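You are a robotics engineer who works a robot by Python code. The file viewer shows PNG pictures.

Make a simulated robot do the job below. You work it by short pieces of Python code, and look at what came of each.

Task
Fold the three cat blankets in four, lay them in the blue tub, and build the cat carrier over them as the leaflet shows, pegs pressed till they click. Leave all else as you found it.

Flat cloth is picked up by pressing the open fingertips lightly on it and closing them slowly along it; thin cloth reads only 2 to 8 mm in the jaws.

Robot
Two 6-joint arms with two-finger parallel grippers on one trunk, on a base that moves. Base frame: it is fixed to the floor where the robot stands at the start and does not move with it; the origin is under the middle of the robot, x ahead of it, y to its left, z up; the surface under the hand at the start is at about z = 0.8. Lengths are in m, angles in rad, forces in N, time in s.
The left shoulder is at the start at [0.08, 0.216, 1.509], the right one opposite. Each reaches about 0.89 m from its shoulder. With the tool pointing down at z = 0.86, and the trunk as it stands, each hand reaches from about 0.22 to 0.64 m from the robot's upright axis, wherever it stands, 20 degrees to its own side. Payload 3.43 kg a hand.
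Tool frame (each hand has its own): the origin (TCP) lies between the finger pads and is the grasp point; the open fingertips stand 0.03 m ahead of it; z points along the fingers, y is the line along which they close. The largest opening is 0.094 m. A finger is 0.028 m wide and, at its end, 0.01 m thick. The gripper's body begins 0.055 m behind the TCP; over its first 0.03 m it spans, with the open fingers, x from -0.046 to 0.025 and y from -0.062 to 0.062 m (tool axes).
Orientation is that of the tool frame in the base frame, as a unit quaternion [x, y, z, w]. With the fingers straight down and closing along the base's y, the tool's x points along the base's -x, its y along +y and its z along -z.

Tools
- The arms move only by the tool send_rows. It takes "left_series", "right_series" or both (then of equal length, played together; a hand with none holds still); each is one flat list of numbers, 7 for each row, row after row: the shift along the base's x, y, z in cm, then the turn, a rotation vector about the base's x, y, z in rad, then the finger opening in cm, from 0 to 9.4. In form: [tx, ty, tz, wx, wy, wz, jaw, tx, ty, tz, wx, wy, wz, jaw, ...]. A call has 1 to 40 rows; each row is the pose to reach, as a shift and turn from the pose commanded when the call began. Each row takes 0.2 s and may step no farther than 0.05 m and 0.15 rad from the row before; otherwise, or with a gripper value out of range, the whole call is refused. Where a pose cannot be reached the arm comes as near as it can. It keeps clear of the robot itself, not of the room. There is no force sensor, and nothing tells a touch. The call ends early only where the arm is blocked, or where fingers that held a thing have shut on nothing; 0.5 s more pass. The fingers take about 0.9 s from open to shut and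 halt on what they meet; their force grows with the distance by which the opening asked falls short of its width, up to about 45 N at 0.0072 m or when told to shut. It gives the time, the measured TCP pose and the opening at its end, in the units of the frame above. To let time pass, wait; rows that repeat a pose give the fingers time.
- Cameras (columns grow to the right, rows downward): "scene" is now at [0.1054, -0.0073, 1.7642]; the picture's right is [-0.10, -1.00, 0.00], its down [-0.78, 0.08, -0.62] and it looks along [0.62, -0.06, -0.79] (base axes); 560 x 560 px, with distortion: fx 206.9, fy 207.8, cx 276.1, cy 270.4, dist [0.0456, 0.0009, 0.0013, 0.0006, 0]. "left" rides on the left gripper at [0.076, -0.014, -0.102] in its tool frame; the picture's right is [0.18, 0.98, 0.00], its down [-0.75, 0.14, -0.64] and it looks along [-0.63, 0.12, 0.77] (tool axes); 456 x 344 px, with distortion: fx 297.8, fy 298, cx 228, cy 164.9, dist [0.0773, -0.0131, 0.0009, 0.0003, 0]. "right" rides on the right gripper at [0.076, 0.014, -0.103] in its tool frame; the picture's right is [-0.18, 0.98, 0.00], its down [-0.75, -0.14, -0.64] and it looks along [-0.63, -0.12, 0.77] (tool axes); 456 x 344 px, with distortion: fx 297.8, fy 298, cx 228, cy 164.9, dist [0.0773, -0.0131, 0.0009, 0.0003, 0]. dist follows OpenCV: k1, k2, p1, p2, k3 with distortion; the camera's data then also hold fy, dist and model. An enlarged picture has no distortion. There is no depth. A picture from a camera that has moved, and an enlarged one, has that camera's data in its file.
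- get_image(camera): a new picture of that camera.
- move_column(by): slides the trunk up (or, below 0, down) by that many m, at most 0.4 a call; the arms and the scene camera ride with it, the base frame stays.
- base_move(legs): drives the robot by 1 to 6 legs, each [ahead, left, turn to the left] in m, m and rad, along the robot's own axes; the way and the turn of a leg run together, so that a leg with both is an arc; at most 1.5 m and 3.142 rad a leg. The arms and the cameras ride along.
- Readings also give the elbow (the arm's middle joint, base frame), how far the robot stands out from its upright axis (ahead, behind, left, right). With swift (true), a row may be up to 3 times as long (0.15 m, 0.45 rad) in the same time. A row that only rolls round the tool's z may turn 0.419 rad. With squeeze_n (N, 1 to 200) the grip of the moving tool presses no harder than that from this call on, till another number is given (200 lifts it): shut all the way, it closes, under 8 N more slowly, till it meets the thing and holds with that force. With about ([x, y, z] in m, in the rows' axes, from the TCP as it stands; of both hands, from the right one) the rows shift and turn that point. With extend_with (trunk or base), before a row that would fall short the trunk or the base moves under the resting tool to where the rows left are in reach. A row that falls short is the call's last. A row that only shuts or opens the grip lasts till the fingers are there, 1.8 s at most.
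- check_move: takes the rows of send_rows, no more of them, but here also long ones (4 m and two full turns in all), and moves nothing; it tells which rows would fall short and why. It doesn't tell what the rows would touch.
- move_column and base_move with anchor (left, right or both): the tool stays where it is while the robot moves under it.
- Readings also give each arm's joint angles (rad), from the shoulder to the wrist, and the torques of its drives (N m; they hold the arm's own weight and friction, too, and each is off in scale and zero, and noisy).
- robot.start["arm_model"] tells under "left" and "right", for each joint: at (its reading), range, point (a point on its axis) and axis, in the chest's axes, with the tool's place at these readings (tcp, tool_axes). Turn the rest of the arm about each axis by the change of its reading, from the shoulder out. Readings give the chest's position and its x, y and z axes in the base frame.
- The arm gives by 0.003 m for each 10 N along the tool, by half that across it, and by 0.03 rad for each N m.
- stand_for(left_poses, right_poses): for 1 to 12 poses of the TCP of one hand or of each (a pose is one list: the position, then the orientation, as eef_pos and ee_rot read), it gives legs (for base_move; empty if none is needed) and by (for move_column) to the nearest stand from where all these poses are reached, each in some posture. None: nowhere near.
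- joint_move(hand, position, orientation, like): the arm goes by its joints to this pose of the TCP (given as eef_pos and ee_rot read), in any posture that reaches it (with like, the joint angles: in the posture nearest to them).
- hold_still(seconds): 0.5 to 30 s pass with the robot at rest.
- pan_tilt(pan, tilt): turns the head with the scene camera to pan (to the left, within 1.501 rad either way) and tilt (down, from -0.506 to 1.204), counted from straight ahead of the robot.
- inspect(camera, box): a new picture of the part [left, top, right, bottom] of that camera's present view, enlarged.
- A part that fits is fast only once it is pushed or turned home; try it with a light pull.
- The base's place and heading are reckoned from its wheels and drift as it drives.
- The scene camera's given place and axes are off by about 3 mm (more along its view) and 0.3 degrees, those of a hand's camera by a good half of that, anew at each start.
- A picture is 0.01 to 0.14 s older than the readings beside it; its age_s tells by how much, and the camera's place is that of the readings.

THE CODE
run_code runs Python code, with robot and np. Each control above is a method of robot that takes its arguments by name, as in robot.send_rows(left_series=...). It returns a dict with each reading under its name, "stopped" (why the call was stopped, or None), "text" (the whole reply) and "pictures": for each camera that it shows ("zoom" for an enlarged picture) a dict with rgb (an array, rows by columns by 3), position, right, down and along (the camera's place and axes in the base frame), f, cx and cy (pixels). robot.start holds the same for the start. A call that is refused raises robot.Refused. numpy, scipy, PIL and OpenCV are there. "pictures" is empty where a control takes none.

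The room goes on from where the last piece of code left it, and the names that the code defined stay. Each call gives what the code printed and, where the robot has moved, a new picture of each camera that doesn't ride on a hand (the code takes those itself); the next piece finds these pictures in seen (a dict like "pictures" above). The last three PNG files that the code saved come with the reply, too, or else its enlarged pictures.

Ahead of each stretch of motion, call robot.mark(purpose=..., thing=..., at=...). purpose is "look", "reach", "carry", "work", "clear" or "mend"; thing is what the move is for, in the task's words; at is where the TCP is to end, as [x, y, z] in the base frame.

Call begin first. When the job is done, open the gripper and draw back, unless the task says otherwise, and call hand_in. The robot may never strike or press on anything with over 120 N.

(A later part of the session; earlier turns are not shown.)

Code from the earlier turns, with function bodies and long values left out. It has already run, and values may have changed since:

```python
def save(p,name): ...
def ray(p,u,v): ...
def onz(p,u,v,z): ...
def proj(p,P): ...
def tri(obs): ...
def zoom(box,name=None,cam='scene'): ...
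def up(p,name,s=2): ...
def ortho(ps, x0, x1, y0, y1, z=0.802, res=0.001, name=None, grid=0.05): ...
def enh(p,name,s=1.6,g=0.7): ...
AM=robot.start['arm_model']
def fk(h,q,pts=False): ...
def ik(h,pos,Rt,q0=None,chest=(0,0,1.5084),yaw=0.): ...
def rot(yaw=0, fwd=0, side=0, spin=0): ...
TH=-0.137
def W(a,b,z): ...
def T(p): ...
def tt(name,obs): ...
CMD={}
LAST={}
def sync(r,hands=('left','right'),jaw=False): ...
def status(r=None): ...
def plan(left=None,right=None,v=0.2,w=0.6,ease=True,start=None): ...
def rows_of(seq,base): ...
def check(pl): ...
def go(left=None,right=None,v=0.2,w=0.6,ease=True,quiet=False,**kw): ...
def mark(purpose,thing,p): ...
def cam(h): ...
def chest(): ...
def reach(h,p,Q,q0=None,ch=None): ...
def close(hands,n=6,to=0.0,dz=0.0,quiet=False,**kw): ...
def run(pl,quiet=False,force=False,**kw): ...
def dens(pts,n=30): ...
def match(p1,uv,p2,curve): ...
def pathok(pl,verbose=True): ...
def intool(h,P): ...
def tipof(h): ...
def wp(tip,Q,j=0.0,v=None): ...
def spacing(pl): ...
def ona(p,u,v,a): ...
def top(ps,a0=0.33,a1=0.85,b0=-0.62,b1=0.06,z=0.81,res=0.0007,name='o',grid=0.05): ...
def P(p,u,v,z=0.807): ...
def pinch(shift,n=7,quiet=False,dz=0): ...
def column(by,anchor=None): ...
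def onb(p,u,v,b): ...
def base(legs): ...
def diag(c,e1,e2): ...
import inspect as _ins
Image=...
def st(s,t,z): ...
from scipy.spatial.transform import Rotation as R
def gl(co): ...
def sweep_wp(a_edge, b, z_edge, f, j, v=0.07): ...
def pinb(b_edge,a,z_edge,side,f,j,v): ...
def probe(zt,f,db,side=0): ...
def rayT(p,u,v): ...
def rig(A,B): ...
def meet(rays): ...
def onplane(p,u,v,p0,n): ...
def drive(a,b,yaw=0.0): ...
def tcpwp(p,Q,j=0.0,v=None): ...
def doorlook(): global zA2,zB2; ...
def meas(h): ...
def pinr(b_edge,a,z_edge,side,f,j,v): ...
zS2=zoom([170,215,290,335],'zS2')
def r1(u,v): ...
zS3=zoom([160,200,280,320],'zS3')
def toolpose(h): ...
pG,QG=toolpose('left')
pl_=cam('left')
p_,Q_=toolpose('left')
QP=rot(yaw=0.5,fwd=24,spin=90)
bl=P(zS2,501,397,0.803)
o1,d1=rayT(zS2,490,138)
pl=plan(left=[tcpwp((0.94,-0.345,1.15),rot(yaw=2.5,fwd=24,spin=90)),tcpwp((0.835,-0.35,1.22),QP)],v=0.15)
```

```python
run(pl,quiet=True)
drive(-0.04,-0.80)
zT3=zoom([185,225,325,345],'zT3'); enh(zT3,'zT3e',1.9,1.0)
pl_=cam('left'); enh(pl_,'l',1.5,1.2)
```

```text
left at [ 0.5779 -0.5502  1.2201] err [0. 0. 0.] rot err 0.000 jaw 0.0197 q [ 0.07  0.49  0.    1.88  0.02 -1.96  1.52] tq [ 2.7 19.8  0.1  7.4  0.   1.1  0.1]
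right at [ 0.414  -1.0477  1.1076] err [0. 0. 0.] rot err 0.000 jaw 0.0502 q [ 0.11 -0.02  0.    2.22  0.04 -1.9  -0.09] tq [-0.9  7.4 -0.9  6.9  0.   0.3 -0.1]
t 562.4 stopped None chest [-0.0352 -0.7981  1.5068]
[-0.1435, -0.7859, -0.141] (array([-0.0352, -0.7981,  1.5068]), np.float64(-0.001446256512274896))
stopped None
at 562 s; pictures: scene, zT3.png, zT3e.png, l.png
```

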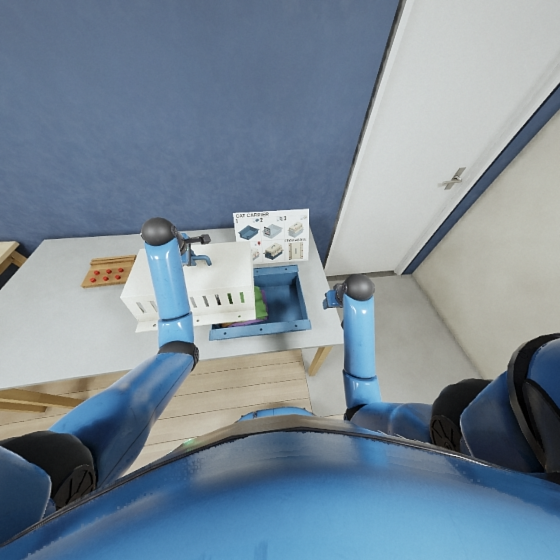

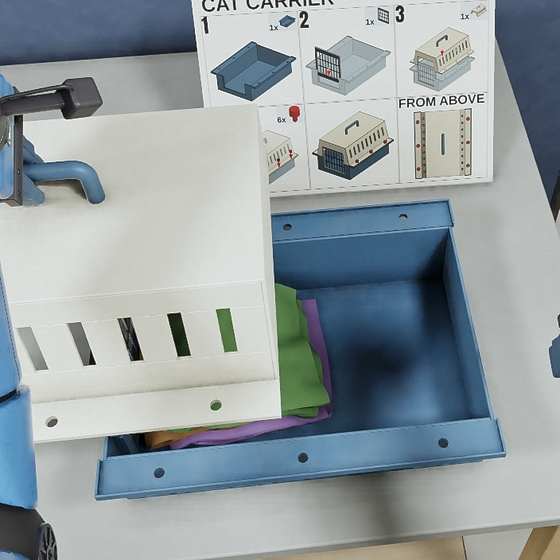

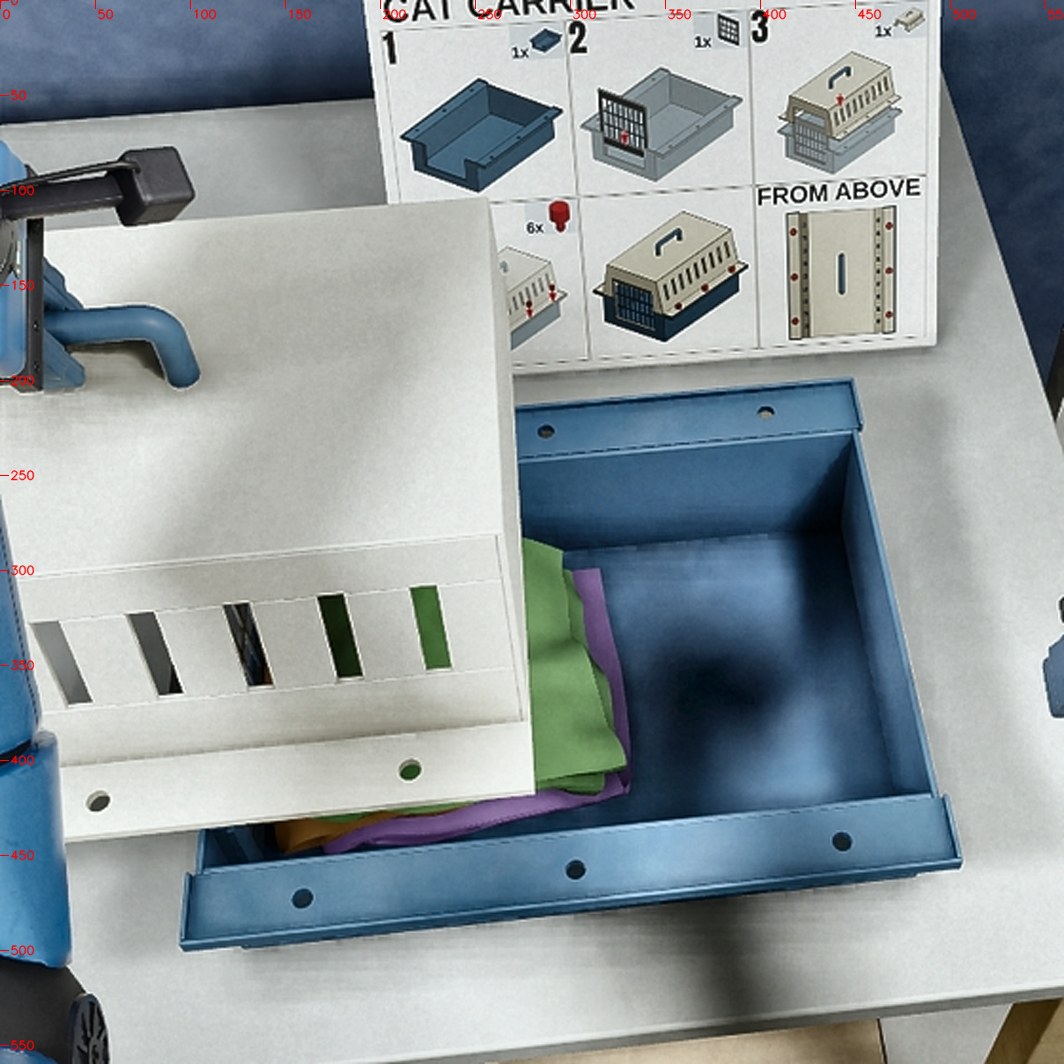

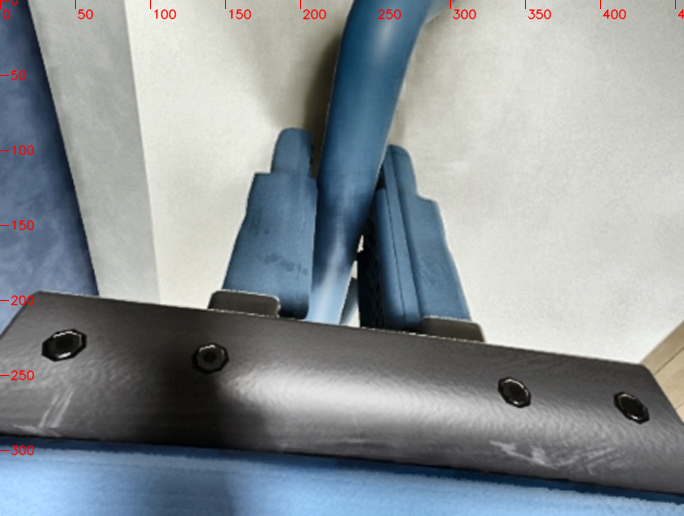

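```python
import cv2
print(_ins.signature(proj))
def pix(p,X):
    # pixel of T-point X in an undistorted (zoom) picture
    v=W(*X)-np.array(p['position']); zc=v@np.array(p['along'])
    return np.array([p['cx']+p['f']*(v@np.array(p['right']))/zc,p['cy']+p['f']*(v@np.array(p['down']))/zc])
def spix(X,camname='scene'):
    p=cam(camname); v=W(*X)-np.array(p['position']); Rm=np.array([p['right'],p['down'],p['along']]); c3=Rm@v
    K=np.array([[p['f'],0,p['cx']],[0,p.get('fy',p['f']),p['cy']],[0,0,1]]); dist=np.array(p.get('dist',[0,0,0,0,0]),float)
    return cv2.projectPoints(c3[None,None,:],np.zeros(3),np.zeros(3),K,dist)[0].ravel()
def rawzoom(box,camname='scene'):
    r=robot.inspect(camera=camname,box=[int(b) for b in box]); return r['pictures']['zoom']
def rect(p,X,half=0.016,res=0.0001):
    n=int(2*half/res); ii,jj=np.mgrid[0:n,0:n]
    A=X[0]+half-(ii+0.5)*res; B=X[1]+half-(jj+0.5)*res
    c_,s_=np.cos(TH),np.sin(TH); Pw=np.stack([A*c_-B*s_,A*s_+B*c_,np.full_like(A,X[2])],-1)-np.array(p['position'])
    zc=Pw@np.array(p['along']); u=p['cx']+p['f']*(Pw@np.array(p['right']))/zc; v=p['cy']+p['f']*(Pw@np.array(p['down']))/zc
    return cv2.remap(p['rgb'],u.astype(np.float32),v.astype(np.float32),cv2.INTER_CUBIC)
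def circfit(img,res,r0,rng=0.006,dr=(0.85,1.15)):
    g=cv2.GaussianBlur(img.astype(np.float32),(0,0),2.5); gx=cv2.Sobel(g,cv2.CV_32F,1,0); gy=cv2.Sobel(g,cv2.CV_32F,0,1)
    n=img.shape[0]; th=np.linspace(0,2*np.pi,72,endpoint=False); cs,sn=np.cos(th),np.sin(th); best=(-1,)
    def score(cx,cy,r):
        x=np.clip((cx[...,None]+r*cs).round().astype(int),0,n-1); y=np.clip((cy[...,None]+r*sn).round().astype(int),0,n-1)
        return np.sqrt(np.linalg.norm(gx[y,x]*cs[:,None]+gy[y,x]*sn[:,None],axis=-1)).mean(-1)
    k=int(rng/res); cy,cx=np.mgrid[n//2-k:n//2+k+1:1,n//2-k:n//2+k+1:1].astype(float)
    for r in np.arange(r0*dr[0],r0*dr[1],res*1.5)/res:
        s=score(cx,cy,r); i=np.unravel_index(s.argmax(),s.shape)
        if s[i]>best[0]: best=(s[i],cx[i],cy[i],r)
    return best
def holes(Xs,r0=0.0055,camname='scene',name='holes',w=14,rng=0.006,half=0.016):
    out=[];tiles=[];res=0.0001*half/0.016
    for X in Xs:
        X=np.array(X,float); u=spix(X,camname); p=rawzoom([u[0]-w,u[1]-w,u[0]+w,u[1]+w],camname)
        img=rect(p,X,half,res); s,cx,cy,r=circfit(img,res,r0,rng)
        q=np.array([X[0]+half-(cy+0.5)*res,X[1]+half-(cx+0.5)*res,X[2]]); out.append(q)
        t=img.astype(np.float32); t=np.clip((t-t.min())/(t.max()-t.min()+1e-6)*255,0,255).astype(np.uint8).copy()
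        for a_ in np.linspace(0,2*np.pi,24,endpoint=False): cv2.circle(t,(int(round(cx+r*np.cos(a_))),int(round(cy+r*np.sin(a_)))),1,(255,0,0),-1)
        cv2.putText(t,'r%.1f'%(r*res*1000),(4,18),0,0.6,(255,255,0),1); tiles.append(t)
    while len(tiles)%3: tiles.append(np.zeros_like(tiles[0]))
    Image.fromarray(np.vstack([np.hstack(tiles[i:i+3]) for i in range(0,len(tiles),3)])).save(name+'.png')
    return np.array(out)
guess=[P(zT3,*uv,0.922) for uv in [(159,473),(303,457.5),(443.5,443),(287.5,227),(403,217)]]
HT=holes(guess,name='h1'); print(np.round(HT,4))
```

```text
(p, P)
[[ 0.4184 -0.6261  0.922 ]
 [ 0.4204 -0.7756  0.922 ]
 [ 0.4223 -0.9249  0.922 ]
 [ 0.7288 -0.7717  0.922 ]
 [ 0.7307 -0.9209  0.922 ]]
at 562 s; pictures: h1.png
```

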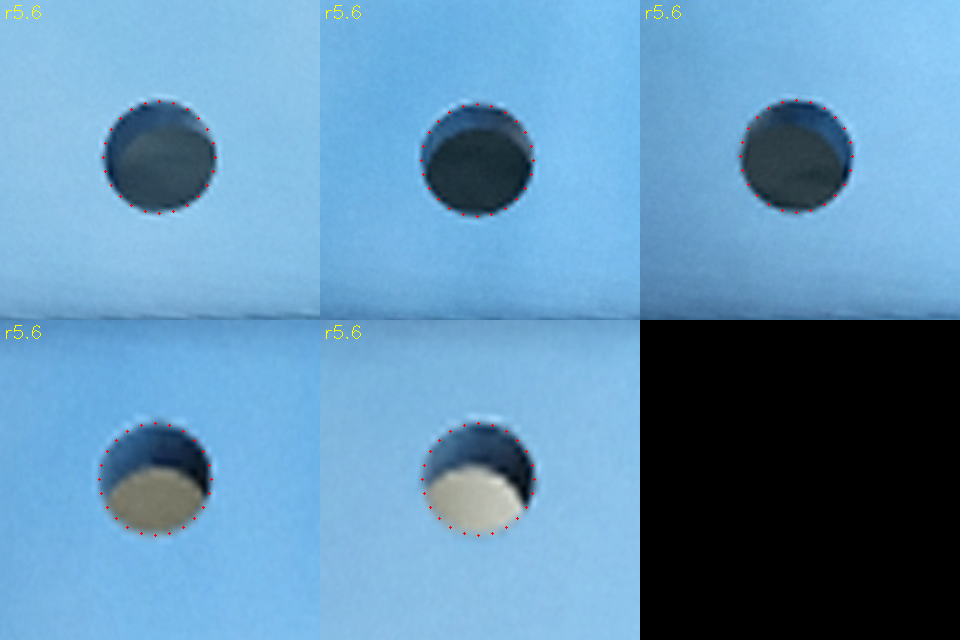

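```python
SH0=np.array([[0.8425,-0.2063,0.806],[0.8540,-0.3555,0.806],[0.8655,-0.5048,0.806]])
SH0[:,:2]-=np.array([[0.0008,0.0006],[0.0008,0.0004],[0.0008,0.0002]])
SHt=(SH0-pG)@QG      # near holes in the tool frame
def shellpred():
    p_,Q_=toolpose('left'); return p_+SHt@Q_.T, np.degrees(R.from_matrix(Q_@QG.T).as_rotvec())
sp,rv=shellpred(); print(np.round(sp,4),rv)
HS=holes(sp[1:],name='h2'); print(np.round(HS,4),np.round(HS-sp[1:],4),np.linalg.norm(HS[0]-HS[1]))
```

```text
[[ 0.4216 -0.4032  1.0492]
 [ 0.4233 -0.5526  1.0498]
 [ 0.425  -0.7021  1.0503]] [-0.2239  0.287  -3.772 ]
[[ 0.4237 -0.5527  1.0498]
 [ 0.4255 -0.7023  1.0503]] [[ 0.0004 -0.0001  0.    ]
 [ 0.0005 -0.0001  0.    ]] 0.14954520088705647
at 562 s; pictures: h2.png
```

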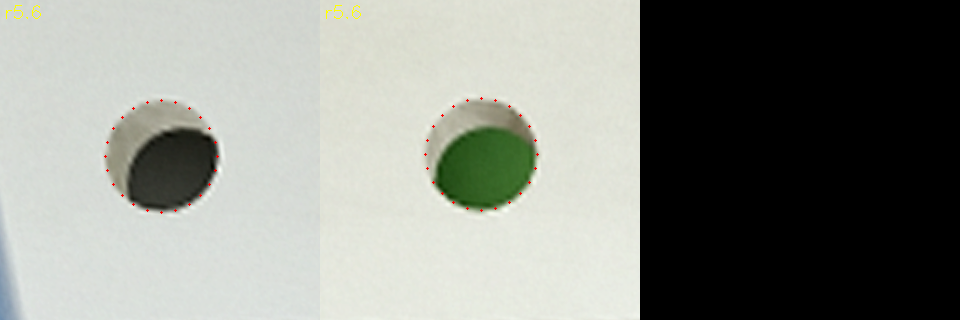

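```python
yaw0=np.arctan2(SH0[2,0]-SH0[0,0],SH0[0,1]-SH0[2,1]); yawT=0.0129-0.0005
Qdes=R.from_rotvec([0,0,yawT-yaw0]).as_matrix()@QG
off=np.array([0.0004,-0.0001,0])
def shell_target(zb,db=0.0,da=0.0):
    # TCP pose that puts the shell's underside at zb, holes over the tub's
    mid=np.array([HT[:3,0].mean()+da,HT[:3,1].mean()+db,zb+0.0055])-off
    return mid-Qdes@SHt.mean(0)
def corr():
    p_,Q_=toolpose('left'); return CMD['left'][0]-p_, CMD['left'][1]@Q_.T
dp,dQ=corr(); print(dp,np.degrees(R.from_matrix(dQ).as_rotvec()),CMD['left'][0])
Qc=R.from_rotvec(np.radians([0.2,-0.3,0])).as_matrix()@Qdes
tg=shell_target(1.032,0.001); print(tg)
mark('carry','top shell',shell_target(0.922))
pl=plan(left=[tcpwp(tg+[0,0.05,0.008],Qc),tcpwp(tg+[0,0,0.0008],Qc,0,0.08)],v=0.16)
pathok(pl); run(pl)
sp,rv=shellpred(); print(np.round(sp,4),rv)
HS=holes(sp[1:],name='h2'); print(np.round(HS,4),np.round(HS-HT[1:3],4))
zT4=zoom([185,225,325,345],'zT4')
```

```text
[0. 0. 0.] [0. 0. 0.] [ 0.5779 -0.5502  1.2201]
[ 0.5736 -0.7725  1.2086]
left 11 worst 0.0000 end [-0.41  0.55  0.    1.74 -0.18 -1.89  1.89] min [-0.41  0.49  0.    1.74 -0.18 -1.96  1.54] max [ 0.05  0.55  0.    1.89  0.02 -1.89  1.89]
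left at [ 0.5737 -0.7724  1.209 ] err [ 0.   0.1 -0.4] rot err 0.006 jaw 0.0197 q [-0.4   0.55  0.    1.74 -0.18 -1.89  1.89] tq [ 2.8 21.1  0.1  8.2 -0.3  1.1  0. ]
right at [ 0.414  -1.0478  1.1075] err [ 0.  -0.1 -0.1] rot err 0.000 jaw 0.0502 q [ 0.11 -0.02  0.    2.22  0.04 -1.9  -0.09] tq [-0.9  7.4 -0.6  7.1  0.   0.3 -0. ]
t 565.0 stopped None chest [-0.0352 -0.7984  1.5068]
[[ 0.4191 -0.6239  1.0379]
 [ 0.4203 -0.7733  1.0376]
 [ 0.4215 -0.9228  1.0374]] [ 0.1065 -0.0931 -3.9594]
[[ 0.4199 -0.7734  1.0376]
 [ 0.4229 -0.9227  1.0374]] [[-0.0004  0.0021  0.1156]
 [ 0.0006  0.0022  0.1154]]
at 565 s; pictures: scene, h2.png, zT4.png
```

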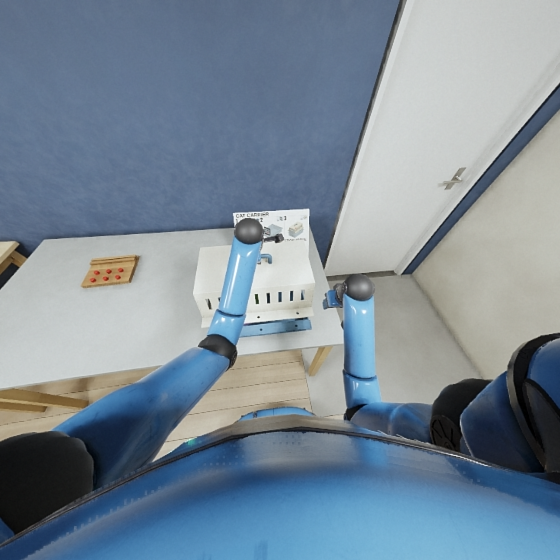

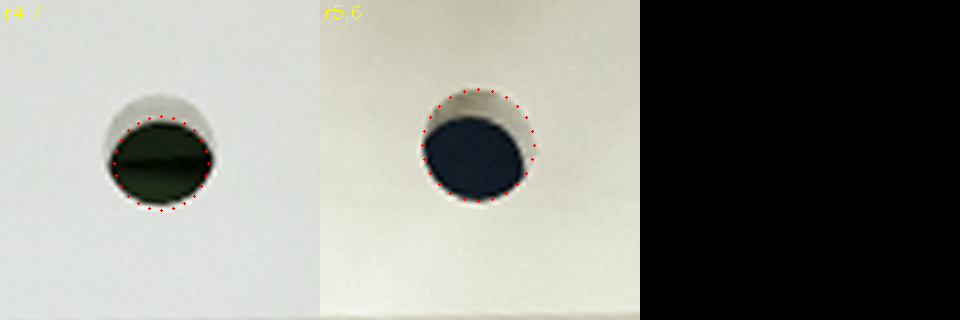

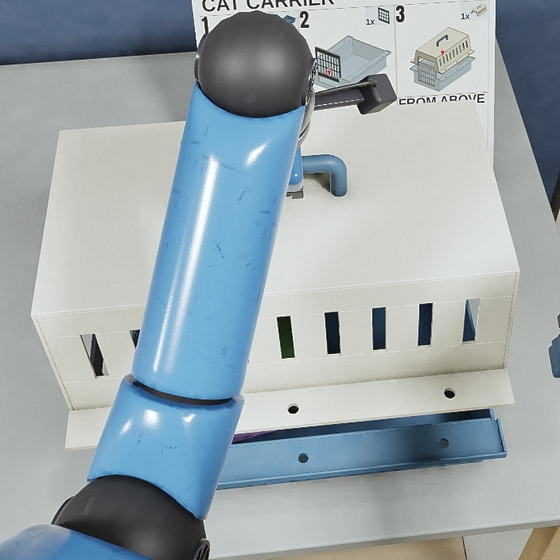

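```python
def holes2(Xs,**kw):
    global circfit
    cf=circfit
    circfit=lambda img,res,r0,rng=0.006: cf(img,res,r0,rng,dr=(0.985,1.04))
    try: return holes(Xs,**kw)
    finally: circfit=cf
cur=CMD['left'][0].copy(); Qc=R.from_rotvec(np.radians([-0.08,0.06,0.06])).as_matrix()@Qc
xy=cur[:2]+np.array([-0.0005,-0.0010])
mark('work','top shell',np.r_[xy,1.0986])
run(plan(left=[tcpwp(np.r_[xy,cur[2]-0.008],Qc,0,0.03),tcpwp(np.r_[xy,cur[2]-0.030],Qc,0,0.025)],v=0.03))
sp,rv=shellpred(); print(np.round(sp,4),rv)
HS=holes2(sp[1:],name='h2'); print(np.round(HS-HT[1:3],4))
zT4=zoom([185,225,325,345],'zT4')
```

```text
left at [ 0.5737 -0.7731  1.1798] err [0.5 0.4 0.4] rot err 0.006 jaw 0.0197 q [-0.4   0.5   0.    1.71 -0.18 -1.82  1.91] tq [ 2.8 21.  -0.   8.  -0.3  1.1  0.1]
right at [ 0.4141 -1.0479  1.1075] err [ 0.1 -0.2 -0.1] rot err 0.000 jaw 0.0502 q [ 0.11 -0.02  0.    2.22  0.04 -1.9  -0.09] tq [-1.   7.2 -0.6  6.6  0.   0.3 -0.1]
t 566.8 stopped None chest [-0.0351 -0.7985  1.5068]
[[ 0.4191 -0.6246  1.0087]
 [ 0.4203 -0.774   1.0084]
 [ 0.4215 -0.9235  1.0082]] [ 0.1065 -0.0931 -3.9594]
[[0.0006 0.0018 0.0864]
 [0.0002 0.0018 0.0862]]
at 567 s; pictures: scene, h2.png, zT4.png
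```

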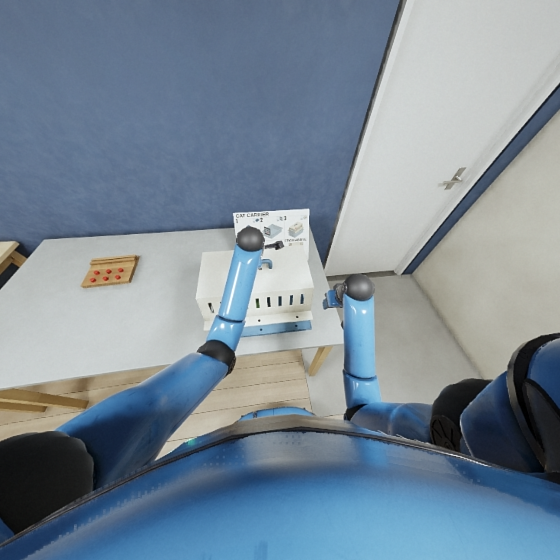

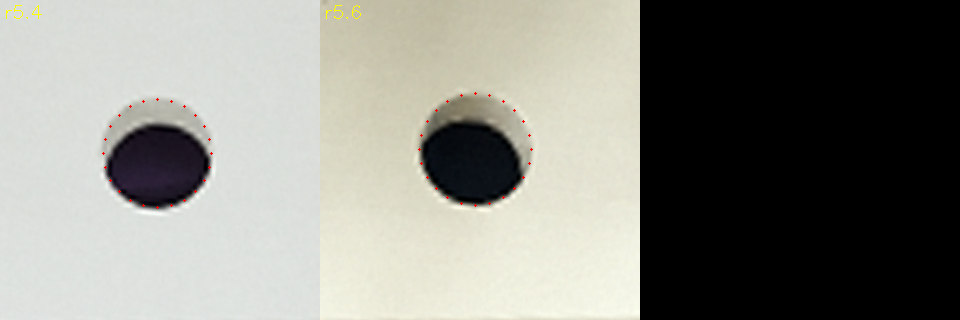

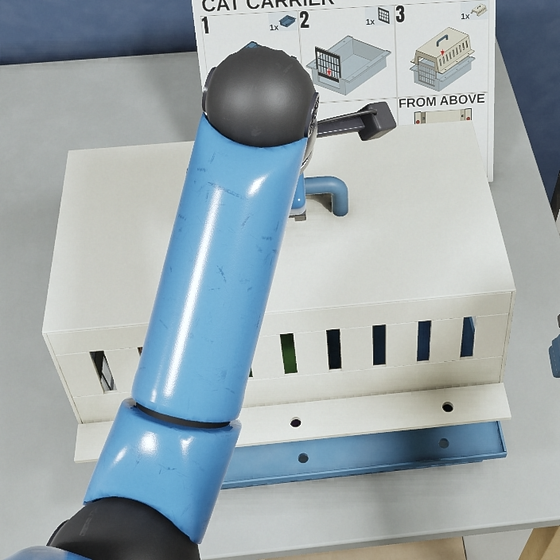

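```python
xy=xy+np.array([-0.0002,-0.0016])
run(plan(left=[tcpwp(np.r_[xy,1.135],Qc,0,0.05),tcpwp(np.r_[xy,1.1105],Qc,0,0.03)],v=0.05))
sp,rv=shellpred(); print(np.round(sp,4),rv)
HS=holes2(sp[1:],name='h2'); print(np.round(HS-HT[1:3],4))
zC=zoom([285,305,320,340],'zC'); enh(zC,'zCe',1.6,1.0)
zD=zoom([195,305,230,345],'zD'); enh(zD,'zDe',1.6,1.0)
for n in ('h2','zCe','zDe'): Image.open(n+'.png').save(n+'_.png')
```

```text
left at [ 0.5729 -0.775   1.1102] err [-0.   0.1 -0.3] rot err 0.006 jaw 0.0197 q [-0.41  0.42  0.    1.6  -0.17 -1.64  1.94] tq [ 2.8 20.5 -0.   8.9 -0.4  1.1  0.1]
right at [ 0.4141 -1.0479  1.1075] err [ 0.1 -0.2 -0.1] rot err 0.000 jaw 0.0502 q [ 0.11 -0.02  0.    2.22  0.04 -1.9  -0.09] tq [-0.6  7.2 -0.7  6.7  0.   0.3 -0.1]
t 569.1 stopped None chest [-0.0351 -0.7985  1.5068]
[[ 0.4183 -0.6265  0.9391]
 [ 0.4195 -0.7759  0.9388]
 [ 0.4207 -0.9255  0.9386]] [ 0.1065 -0.0931 -3.9594]
[[ 0.0002 -0.0001  0.0168]
 [-0.0003 -0.0004  0.0166]]
at 569 s; pictures: scene, h2_.png, zCe_.png, zDe_.png
```

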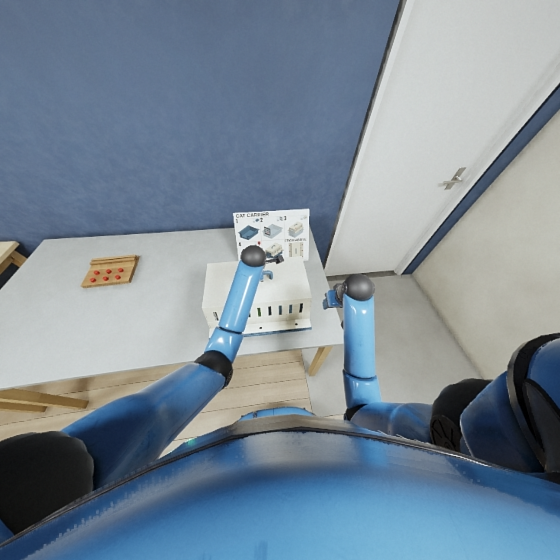

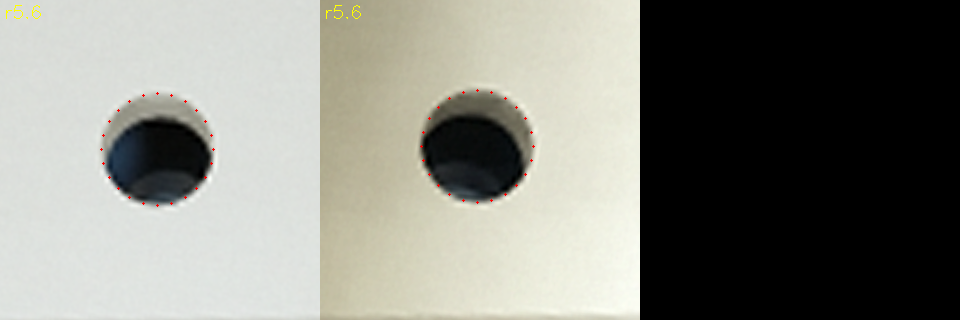

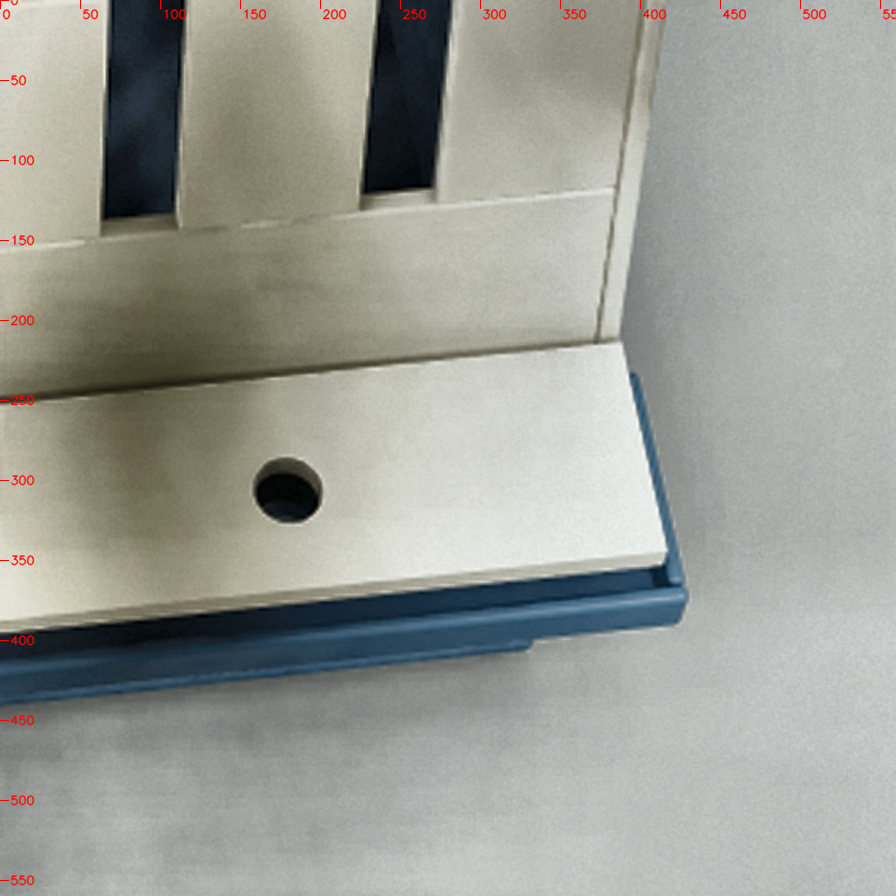

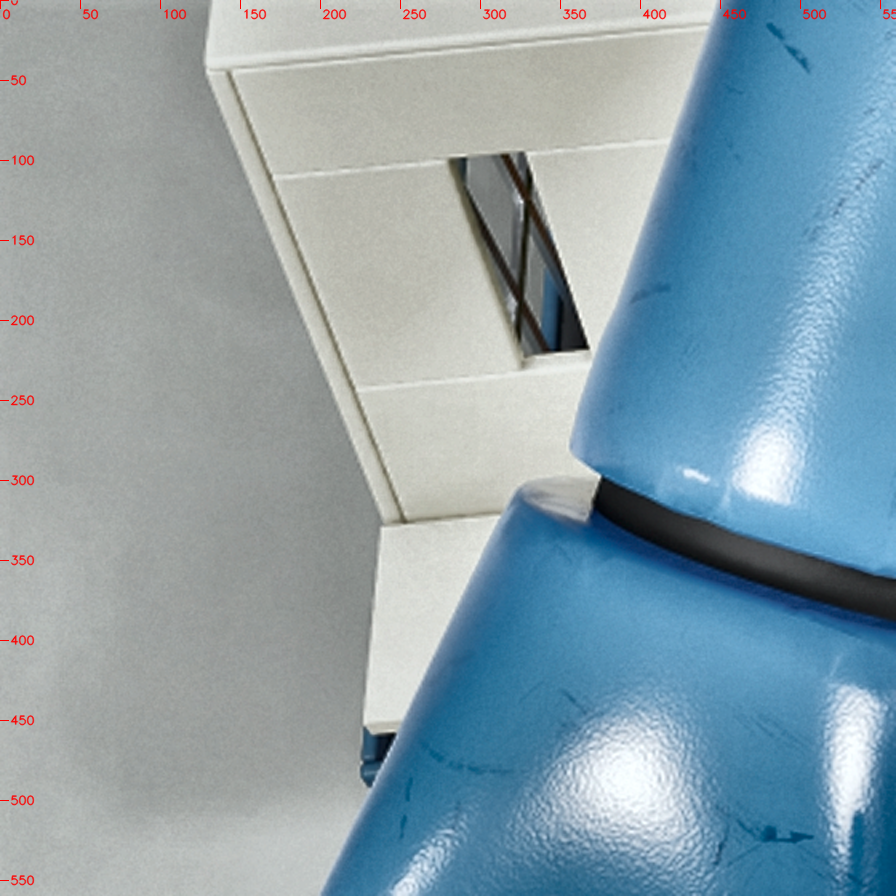

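```python
xy=xy+np.array([0.0001,0.0002])
for zz in (1.0985,1.0955,1.0925):
    run(plan(left=[tcpwp(np.r_[xy,zz],Qc,0,0.015)],v=0.02),quiet=True)
    m=meas('left'); sp,rv=shellpred(); print(zz,m,LAST['r']['left_joint torques'],rv)
    if m[2]-zz>0.0012: break
HS=holes2(sp[1:],name='h2'); print(np.round(HS-HT[1:3],4))
zC=zoom([285,305,320,340],'zC'); enh(zC,'zCe',1.6,1.0)
zD=zoom([195,305,230,345],'zD'); enh(zD,'zDe',1.6,1.0)
for n in ('h2','zCe','zDe'): Image.open(n+'.png').save(n+'_.png')
```

```text
1.0985 [ 0.5729 -0.7743  1.0989] [3.11, 20.23, -0.06, 8.83, -0.37, 1.08, 0.06] [-0.0865  0.0627 -3.9106]
1.0955 [ 0.5734 -0.7749  1.0974] [1.7, 16.71, 0.11, 7.23, -0.3, 0.5, 0.01] [ 0.0896 -0.2546 -3.7994]
[[-0.0003 -0.0006  0.0036]
 [-0.0003 -0.0013  0.0034]]
at 571 s; pictures: scene, h2_.png, zCe_.png, zDe_.png
```

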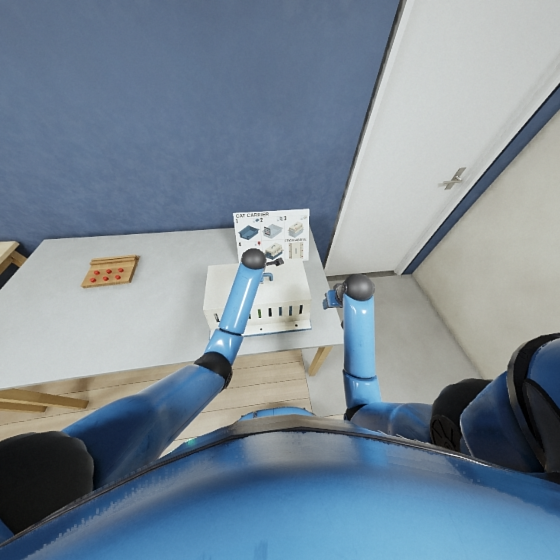

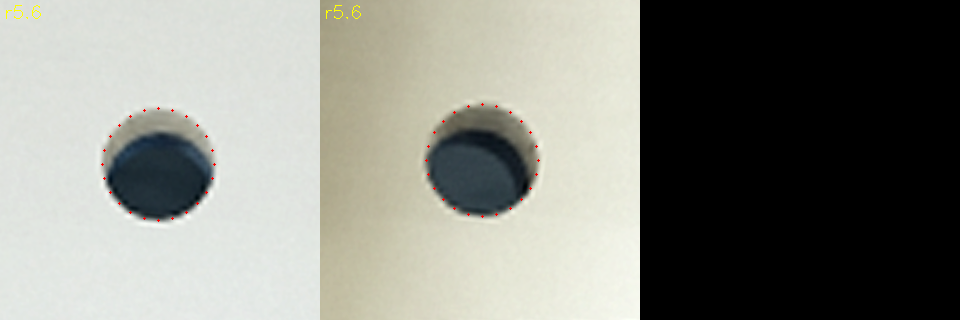

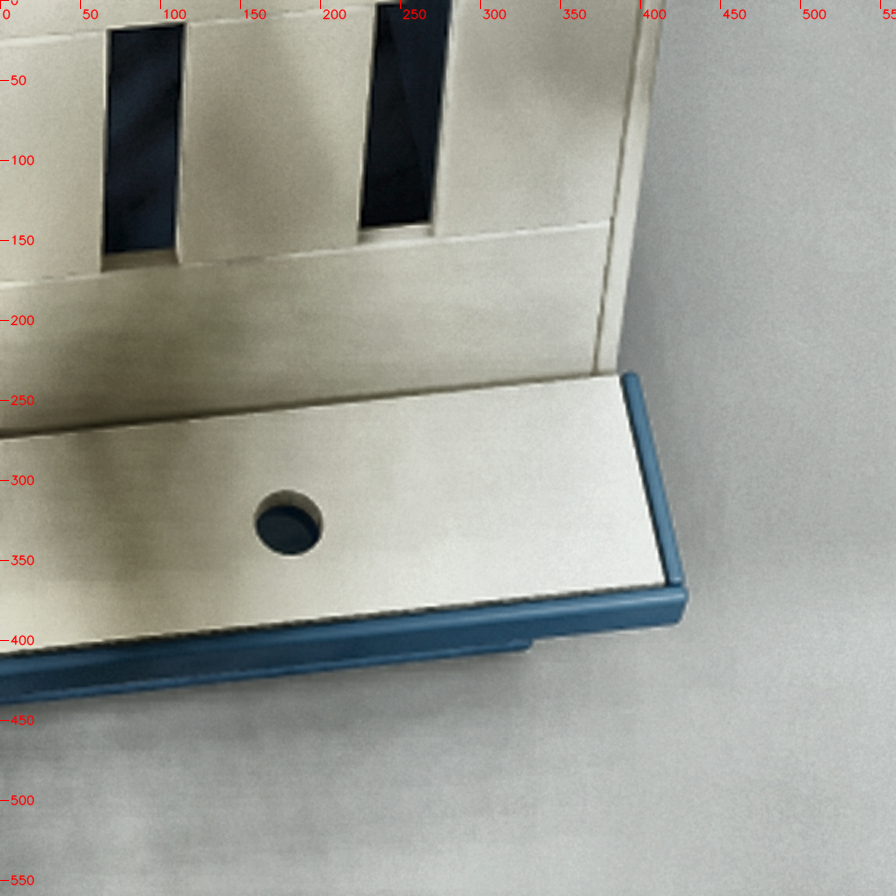

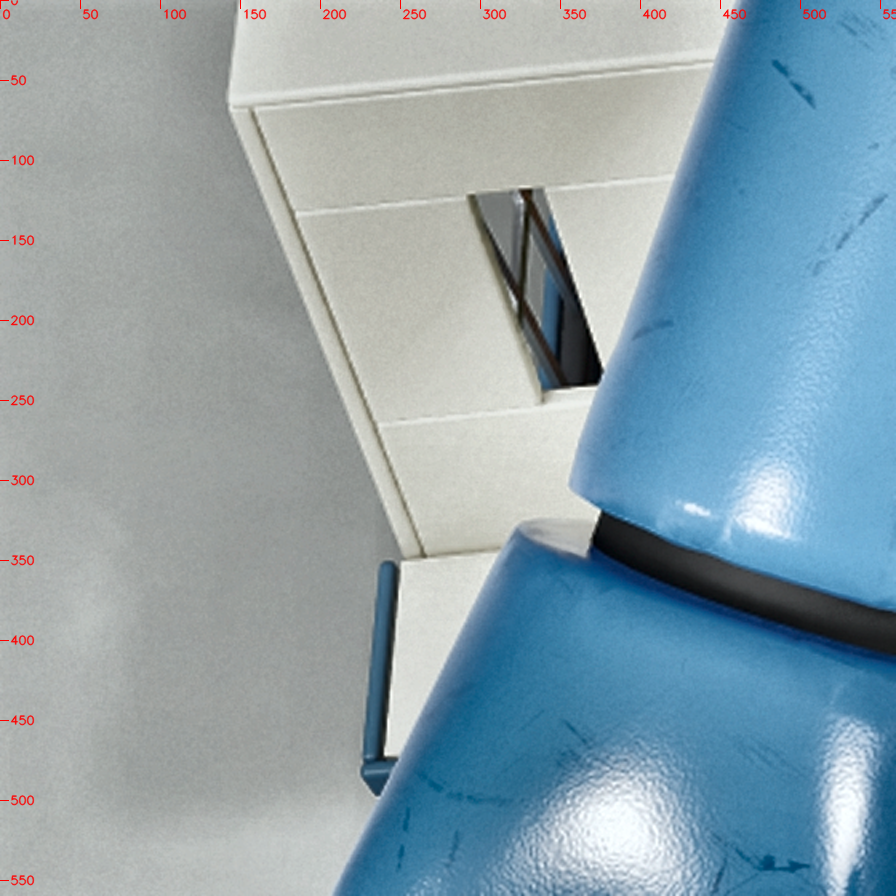

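```python
status()
print(CMD['left'][0], T(CMD['left'][0]), CMD['left'][2])
print(toolpose('left'))
print(Qc)
```

```text
left at [ 0.5734 -0.7749  1.0974] err [ 0.4 -0.1  1.9] rot err 0.003 jaw 0.0197 q [-0.41  0.41  0.    1.58 -0.17 -1.6   1.95] tq [ 1.7 16.7  0.1  7.2 -0.3  0.5  0. ]
right at [ 0.4139 -1.0478  1.1076] err [-0.1 -0.1  0. ] rot err 0.000 jaw 0.0502 q [ 0.11 -0.02  0.    2.22  0.04 -1.89 -0.09] tq [-0.6  7.2 -0.5  6.7  0.   0.4 -0.1]
t 571.4 stopped None chest [-0.0354 -0.7983  1.5069]
[ 0.573  -0.7749  1.0955] [ 0.6735 -0.6894  1.0955] 0.0
(array([ 0.5734, -0.7749,  1.0974]), array([[ 0.008 , -0.9116,  0.411 ],
       [-0.9999, -0.0049,  0.0088],
       [-0.006 , -0.411 , -0.9116]]))
[[ 0.0108 -0.9117  0.4107]
 [-0.9999 -0.0071  0.0105]
 [-0.0067 -0.4107 -0.9117]]
at 571 s; pictures: none, as the robot has not moved
```

```python
p=cam('scene'); enh(p,'sc',2,1.0)
l=cam('left'); enh(l,'l',2,1.0)
```

```text
at 571 s; pictures: sc.png, l.png
```

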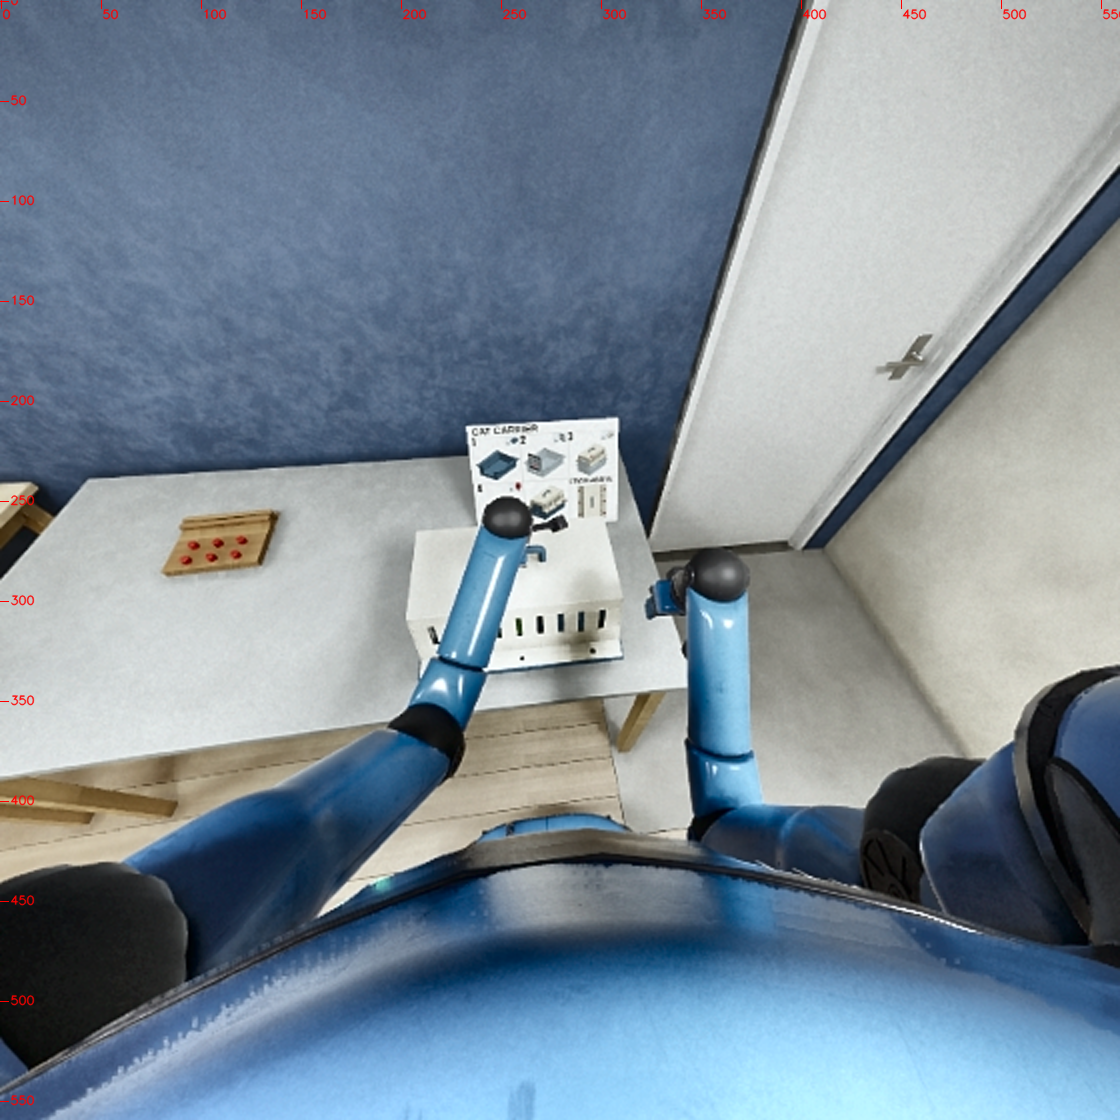

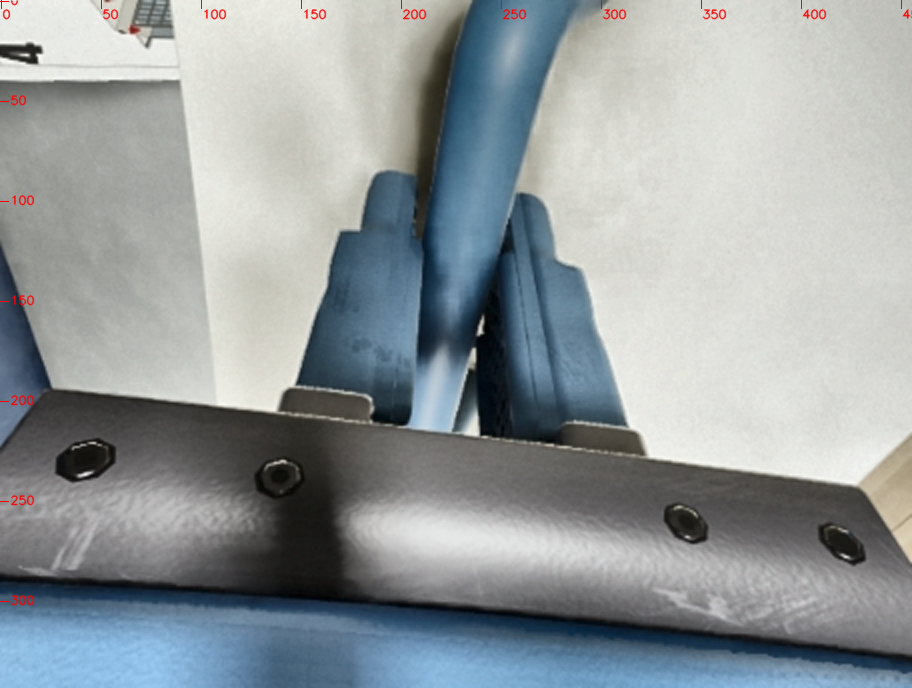

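```python
for h in ('left','right'): print(h,np.round(AM[h]['range'],2).tolist())
def best(h,p,Q,ch,yaw=0.):
    out=[]
    for q7 in (-2.5,-1,0,1,2.5):
        q0=np.array([-0.5,0.2 if h=='left' else -0.2,0,1.5,0,-1.5,q7])
        q,e=ik(h,p,Q,q0,chest=ch,yaw=yaw); out.append((round(e,4),tuple(np.round(q,2))))
    out=sorted(set(out)); 
    return [o for o in out if o[0]<=out[0][0]+1e-4][:2]
for cz in (1.508,1.42,1.33):
  for ba in (0.226,0.15,0.08):
    for h,b in (('left',-0.622),('left',-0.772)):
        Q=rot(yaw=180,fwd=12); tip=np.array([0.728,b,0.931])
        print(cz,ba,h,b,best(h,tip-0.03*Q[:,2],Q,np.array([ba,-0.772,cz])))
```

```text
left [[-1.87, 1.87], [-1.15, 2.16], [0.0, 0.0], [0.03, 2.57], [-2.86, 2.86], [-2.01, 2.01], [-3.0, 3.0]]
right [[-1.87, 1.87], [-1.15, 2.16], [0.0, 0.0], [0.03, 2.57], [-2.86, 2.86], [-2.01, 2.01], [-3.0, 3.0]]
1.508 0.226 left -0.622 [(0.0, (np.float64(-0.14), np.float64(0.34), np.float64(0.0), np.float64(1.29), np.float64(0.03), np.float64(-1.84), np.float64(-3.0)))]
1.508 0.226 left -0.772 [(0.0, (np.float64(-0.43), np.float64(0.48), np.float64(0.0), np.float64(1.06), np.float64(0.09), np.float64(-1.74), np.float64(-2.71)))]
1.508 0.15 left -0.622 [(0.0037, (np.float64(-0.12), np.float64(0.62), np.float64(0.0), np.float64(0.84), np.float64(0.02), np.float64(-1.66), np.float64(-3.0)))]
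1.508 0.15 left -0.772 [(0.0, (np.float64(-0.38), np.float64(0.89), np.float64(0.0), np.float64(0.32), np.float64(0.08), np.float64(-1.4), np.float64(-2.79)))]
1.508 0.08 left -0.622 [(0.0208, (np.float64(-0.11), np.float64(0.95), np.float64(0.0), np.float64(0.22), np.float64(0.01), np.float64(-1.31), np.float64(-3.0)))]
1.508 0.08 left -0.772 [(0.0407, (np.float64(-0.34), np.float64(0.97), np.float64(0.0), np.float64(0.22), np.float64(0.07), np.float64(-1.24), np.float64(-2.82)))]
1.42 0.226 left -0.622 [(0.0216, (np.float64(-0.14), np.float64(0.33), np.float64(0.0), np.float64(1.55), np.float64(0.03), np.float64(-2.01), np.float64(-2.99)))]
1.42 0.226 left -0.772 [(0.0017, (np.float64(-0.43), np.float64(0.48), np.float64(0.0), np.float64(1.34), np.float64(0.1), np.float64(-2.01), np.float64(-2.68)))]
1.42 0.15 left -0.622 [(0.0023, (np.float64(-0.12), np.float64(0.59), np.float64(0.0), np.float64(1.17), np.float64(0.03), np.float64(-1.96), np.float64(-3.0)))]
1.42 0.15 left -0.772 [(0.0, (np.float64(-0.38), np.float64(0.73), np.float64(0.0), np.float64(0.92), np.float64(0.08), np.float64(-1.84), np.float64(-2.75)))]
1.42 0.08 left -0.622 [(0.0062, (np.float64(-0.11), np.float64(0.9), np.float64(0.0), np.float64(0.59), np.float64(0.02), np.float64(-1.7), np.float64(-3.0)))]
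1.42 0.08 left -0.772 [(0.0137, (np.float64(-0.34), np.float64(1.09), np.float64(0.0), np.float64(0.22), np.float64(0.07), np.float64(-1.46), np.float64(-2.82)))]
1.33 0.226 left -0.622 [(0.0755, (np.float64(-0.14), np.float64(0.29), np.float64(0.0), np.float64(1.81), np.float64(0.04), np.float64(-2.01), np.float64(-2.98)))]
1.33 0.226 left -0.772 [(0.0582, (np.float64(-0.43), np.float64(0.47), np.float64(0.0), np.float64(1.56), np.float64(0.12), np.float64(-2.01), np.float64(-2.65)))]
1.33 0.15 left -0.622 [(0.0483, (np.float64(-0.12), np.float64(0.61), np.float64(0.0), np.float64(1.32), np.float64(0.03), np.float64(-2.01), np.float64(-3.0)))]
1.33 0.15 left -0.772 [(0.0209, (np.float64(-0.37), np.float64(0.78), np.float64(0.0), np.float64(1.06), np.float64(0.09), np.float64(-2.01), np.float64(-2.73)))]
1.33 0.08 left -0.622 [(0.0049, (np.float64(-0.11), np.float64(0.88), np.float64(0.0), np.float64(0.91), np.float64(0.03), np.float64(-2.0), np.float64(-3.0)))]
1.33 0.08 left -0.772 [(0.0, (np.float64(-0.34), np.float64(1.07), np.float64(0.0), np.float64(0.54), np.float64(0.07), np.float64(-1.8), np.float64(-2.8)))]
at 571 s; pictures: none, as the robot has not moved
```

```python
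def best(h,p,Q,ch,yaw=0.,q7s=(-2.5,0,2.5)):
    out=[]
    for q7 in q7s:
        q0=np.array([-0.3,0.3,0,1.3,0,-1.6,q7])
        q,e=ik(h,p,Q,q0,chest=ch,yaw=yaw); out.append((round(e,4),[round(float(x),2) for x in q]))
    out.sort(); return out[0]
for cz in (1.47,1.44,1.41):
    print('--',cz)
    Q=rot(fwd=10)
    for h,a,b in (('left',0.885,0.098),('left',0.8874,0.039),('right',0.89,-0.021),('left',0.8356,0.096),('right',0.838,0.037)):
        print(' rack',h,a,b,best(h,np.array([a,b,0.8255])-0.03*Q[:,2],Q,np.array([0.226,0.038,cz]),q7s=(0,)))
    for ba in (0.2,0.16):
        for h,b,yw in (('left',-0.622,180),('left',-0.772,180),('right',-0.921,180)):
          for dz in (0,0.06):
            Q=rot(yaw=yw,fwd=10); tip=np.array([0.728,b,0.931+dz])
            print(' far',ba,h,b,dz,best(h,tip-0.03*Q[:,2],Q,np.array([ba,-0.772,cz])))
```

```text
-- 1.47
 rack left 0.885 0.098 (0.0103, [-0.28, 0.83, 0.0, 0.22, -0.06, -0.85, 0.32])
 rack left 0.8874 0.039 (0.0245, [-0.38, 0.84, 0.0, 0.22, -0.08, -0.83, 0.42])
 rack right 0.89 -0.021 (0.0136, [-0.28, 0.83, 0.0, 0.22, -0.06, -0.84, 0.32])
 rack left 0.8356 0.096 (0.0, [-0.31, 0.54, 0.0, 0.76, -0.06, -1.13, 0.33])
 rack right 0.838 0.037 (0.0, [-0.41, 0.68, 0.0, 0.5, -0.08, -1.02, 0.45])
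 far 0.2 left -0.622 0 (0.0001, [-0.13, 0.4, 0.0, 1.33, 0.02, -1.9, -3.0])
 far 0.2 left -0.622 0.06 (0.0154, [-0.13, 0.4, 0.0, 1.49, 0.03, -2.01, -3.0])
 far 0.2 left -0.772 0 (0.0, [-0.42, 0.53, 0.0, 1.11, 0.07, -1.8, -2.72])
 far 0.2 left -0.772 0.06 (0.0, [-0.42, 0.54, 0.0, 1.29, 0.08, -1.98, -2.7])
 far 0.2 right -0.921 0 (0.0, [-0.14, 0.4, 0.0, 1.33, 0.02, -1.9, -3.0])
 far 0.2 right -0.921 0.06 (0.0153, [-0.14, 0.4, 0.0, 1.49, 0.03, -2.01, -3.0])
 far 0.16 left -0.622 0 (0.0023, [-0.13, 0.52, 0.0, 1.12, 0.02, -1.82, -3.0])
 far 0.16 left -0.622 0.06 (0.0015, [-0.12, 0.53, 0.0, 1.29, 0.02, -2.0, -3.0])
 far 0.16 left -0.772 0 (0.0, [-0.39, 0.67, 0.0, 0.86, 0.07, -1.7, -2.75])
 far 0.16 left -0.772 0.06 (0.0, [-0.39, 0.66, 0.0, 1.07, 0.07, -1.9, -2.74])
 far 0.16 right -0.921 0 (0.002, [-0.13, 0.53, 0.0, 1.12, 0.02, -1.82, -3.0])
 far 0.16 right -0.921 0.06 (0.0012, [-0.13, 0.54, 0.0, 1.29, 0.02, -2.0, -3.0])
-- 1.44
 rack left 0.885 0.098 (0.0, [-0.28, 0.76, 0.0, 0.46, -0.06, -1.05, 0.31])
 rack left 0.8874 0.039 (0.0104, [-0.38, 0.88, 0.0, 0.22, -0.08, -0.91, 0.42])
 rack right 0.89 -0.021 (0.0, [-0.28, 0.83, 0.0, 0.31, -0.06, -0.97, 0.31])
 rack left 0.8356 0.096 (0.0, [-0.31, 0.5, 0.0, 0.93, -0.06, -1.26, 0.32])
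 rack right 0.838 0.037 (0.0, [-0.41, 0.6, 0.0, 0.76, -0.07, -1.2, 0.43])
 far 0.2 left -0.622 0 (0.0, [-0.13, 0.4, 0.0, 1.41, 0.03, -1.99, -3.0])
 far 0.2 left -0.622 0.06 (0.0342, [-0.13, 0.39, 0.0, 1.57, 0.03, -2.01, -3.0])
 far 0.2 left -0.772 0 (0.0, [-0.42, 0.53, 0.0, 1.21, 0.07, -1.9, -2.71])
 far 0.2 left -0.772 0.06 (0.0143, [-0.41, 0.55, 0.0, 1.34, 0.08, -2.01, -2.69])
 far 0.2 right -0.921 0 (0.0, [-0.14, 0.4, 0.0, 1.41, 0.03, -1.99, -3.0])
 far 0.2 right -0.921 0.06 (0.0342, [-0.13, 0.39, 0.0, 1.57, 0.03, -2.01, -2.99])
 far 0.16 left -0.622 0 (0.0019, [-0.12, 0.53, 0.0, 1.21, 0.02, -1.91, -3.0])
 far 0.16 left -0.622 0.06 (0.0184, [-0.12, 0.54, 0.0, 1.35, 0.03, -2.01, -3.0])
 far 0.16 left -0.772 0 (0.0, [-0.39, 0.66, 0.0, 0.98, 0.07, -1.8, -2.74])
 far 0.16 left -0.772 0.06 (0.0, [-0.39, 0.67, 0.0, 1.15, 0.07, -1.98, -2.73])
 far 0.16 right -0.921 0 (0.0016, [-0.13, 0.53, 0.0, 1.21, 0.02, -1.91, -3.0])
 far 0.16 right -0.921 0.06 (0.0183, [-0.13, 0.54, 0.0, 1.35, 0.03, -2.01, -3.0])
-- 1.41
 rack left 0.885 0.098 (0.0, [-0.28, 0.67, 0.0, 0.72, -0.05, -1.22, 0.29])
 rack left 0.8874 0.039 (0.0, [-0.38, 0.83, 0.0, 0.41, -0.07, -1.08, 0.41])
 rack right 0.89 -0.021 (0.0, [-0.28, 0.7, 0.0, 0.67, -0.05, -1.2, 0.3])
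 rack left 0.8356 0.096 (0.0, [-0.31, 0.47, 0.0, 1.07, -0.05, -1.37, 0.32])
 rack right 0.838 0.037 (0.0, [-0.41, 0.56, 0.0, 0.92, -0.07, -1.32, 0.42])
 far 0.2 left -0.622 0 (0.0154, [-0.13, 0.4, 0.0, 1.49, 0.03, -2.01, -3.0])
 far 0.2 left -0.622 0.06 (0.0522, [-0.13, 0.38, 0.0, 1.65, 0.03, -2.01, -2.99])
 far 0.2 left -0.772 0 (0.0, [-0.42, 0.54, 0.0, 1.29, 0.08, -1.98, -2.7])
 far 0.2 left -0.772 0.06 (0.0331, [-0.41, 0.55, 0.0, 1.41, 0.09, -2.01, -2.69])
 far 0.2 right -0.921 0 (0.0153, [-0.14, 0.4, 0.0, 1.49, 0.03, -2.01, -3.0])
 far 0.2 right -0.921 0.06 (0.0522, [-0.13, 0.38, 0.0, 1.65, 0.03, -2.01, -2.99])
 far 0.16 left -0.622 0 (0.0015, [-0.12, 0.53, 0.0, 1.29, 0.02, -2.0, -3.0])
 far 0.16 left -0.622 0.06 (0.0373, [-0.12, 0.54, 0.0, 1.41, 0.03, -2.01, -3.0])
 far 0.16 left -0.772 0 (0.0, [-0.39, 0.66, 0.0, 1.07, 0.07, -1.9, -2.74])
 far 0.16 left -0.772 0.06 (0.0133, [-0.39, 0.69, 0.0, 1.18, 0.08, -2.01, -2.73])
 far 0.16 right -0.921 0 (0.0012, [-0.13, 0.54, 0.0, 1.29, 0.02, -2.0, -3.0])
 far 0.16 right -0.921 0.06 (0.0372, [-0.12, 0.54, 0.0, 1.41, 0.03, -2.01, -3.0])
at 571 s; pictures: none, as the robot has not moved
```

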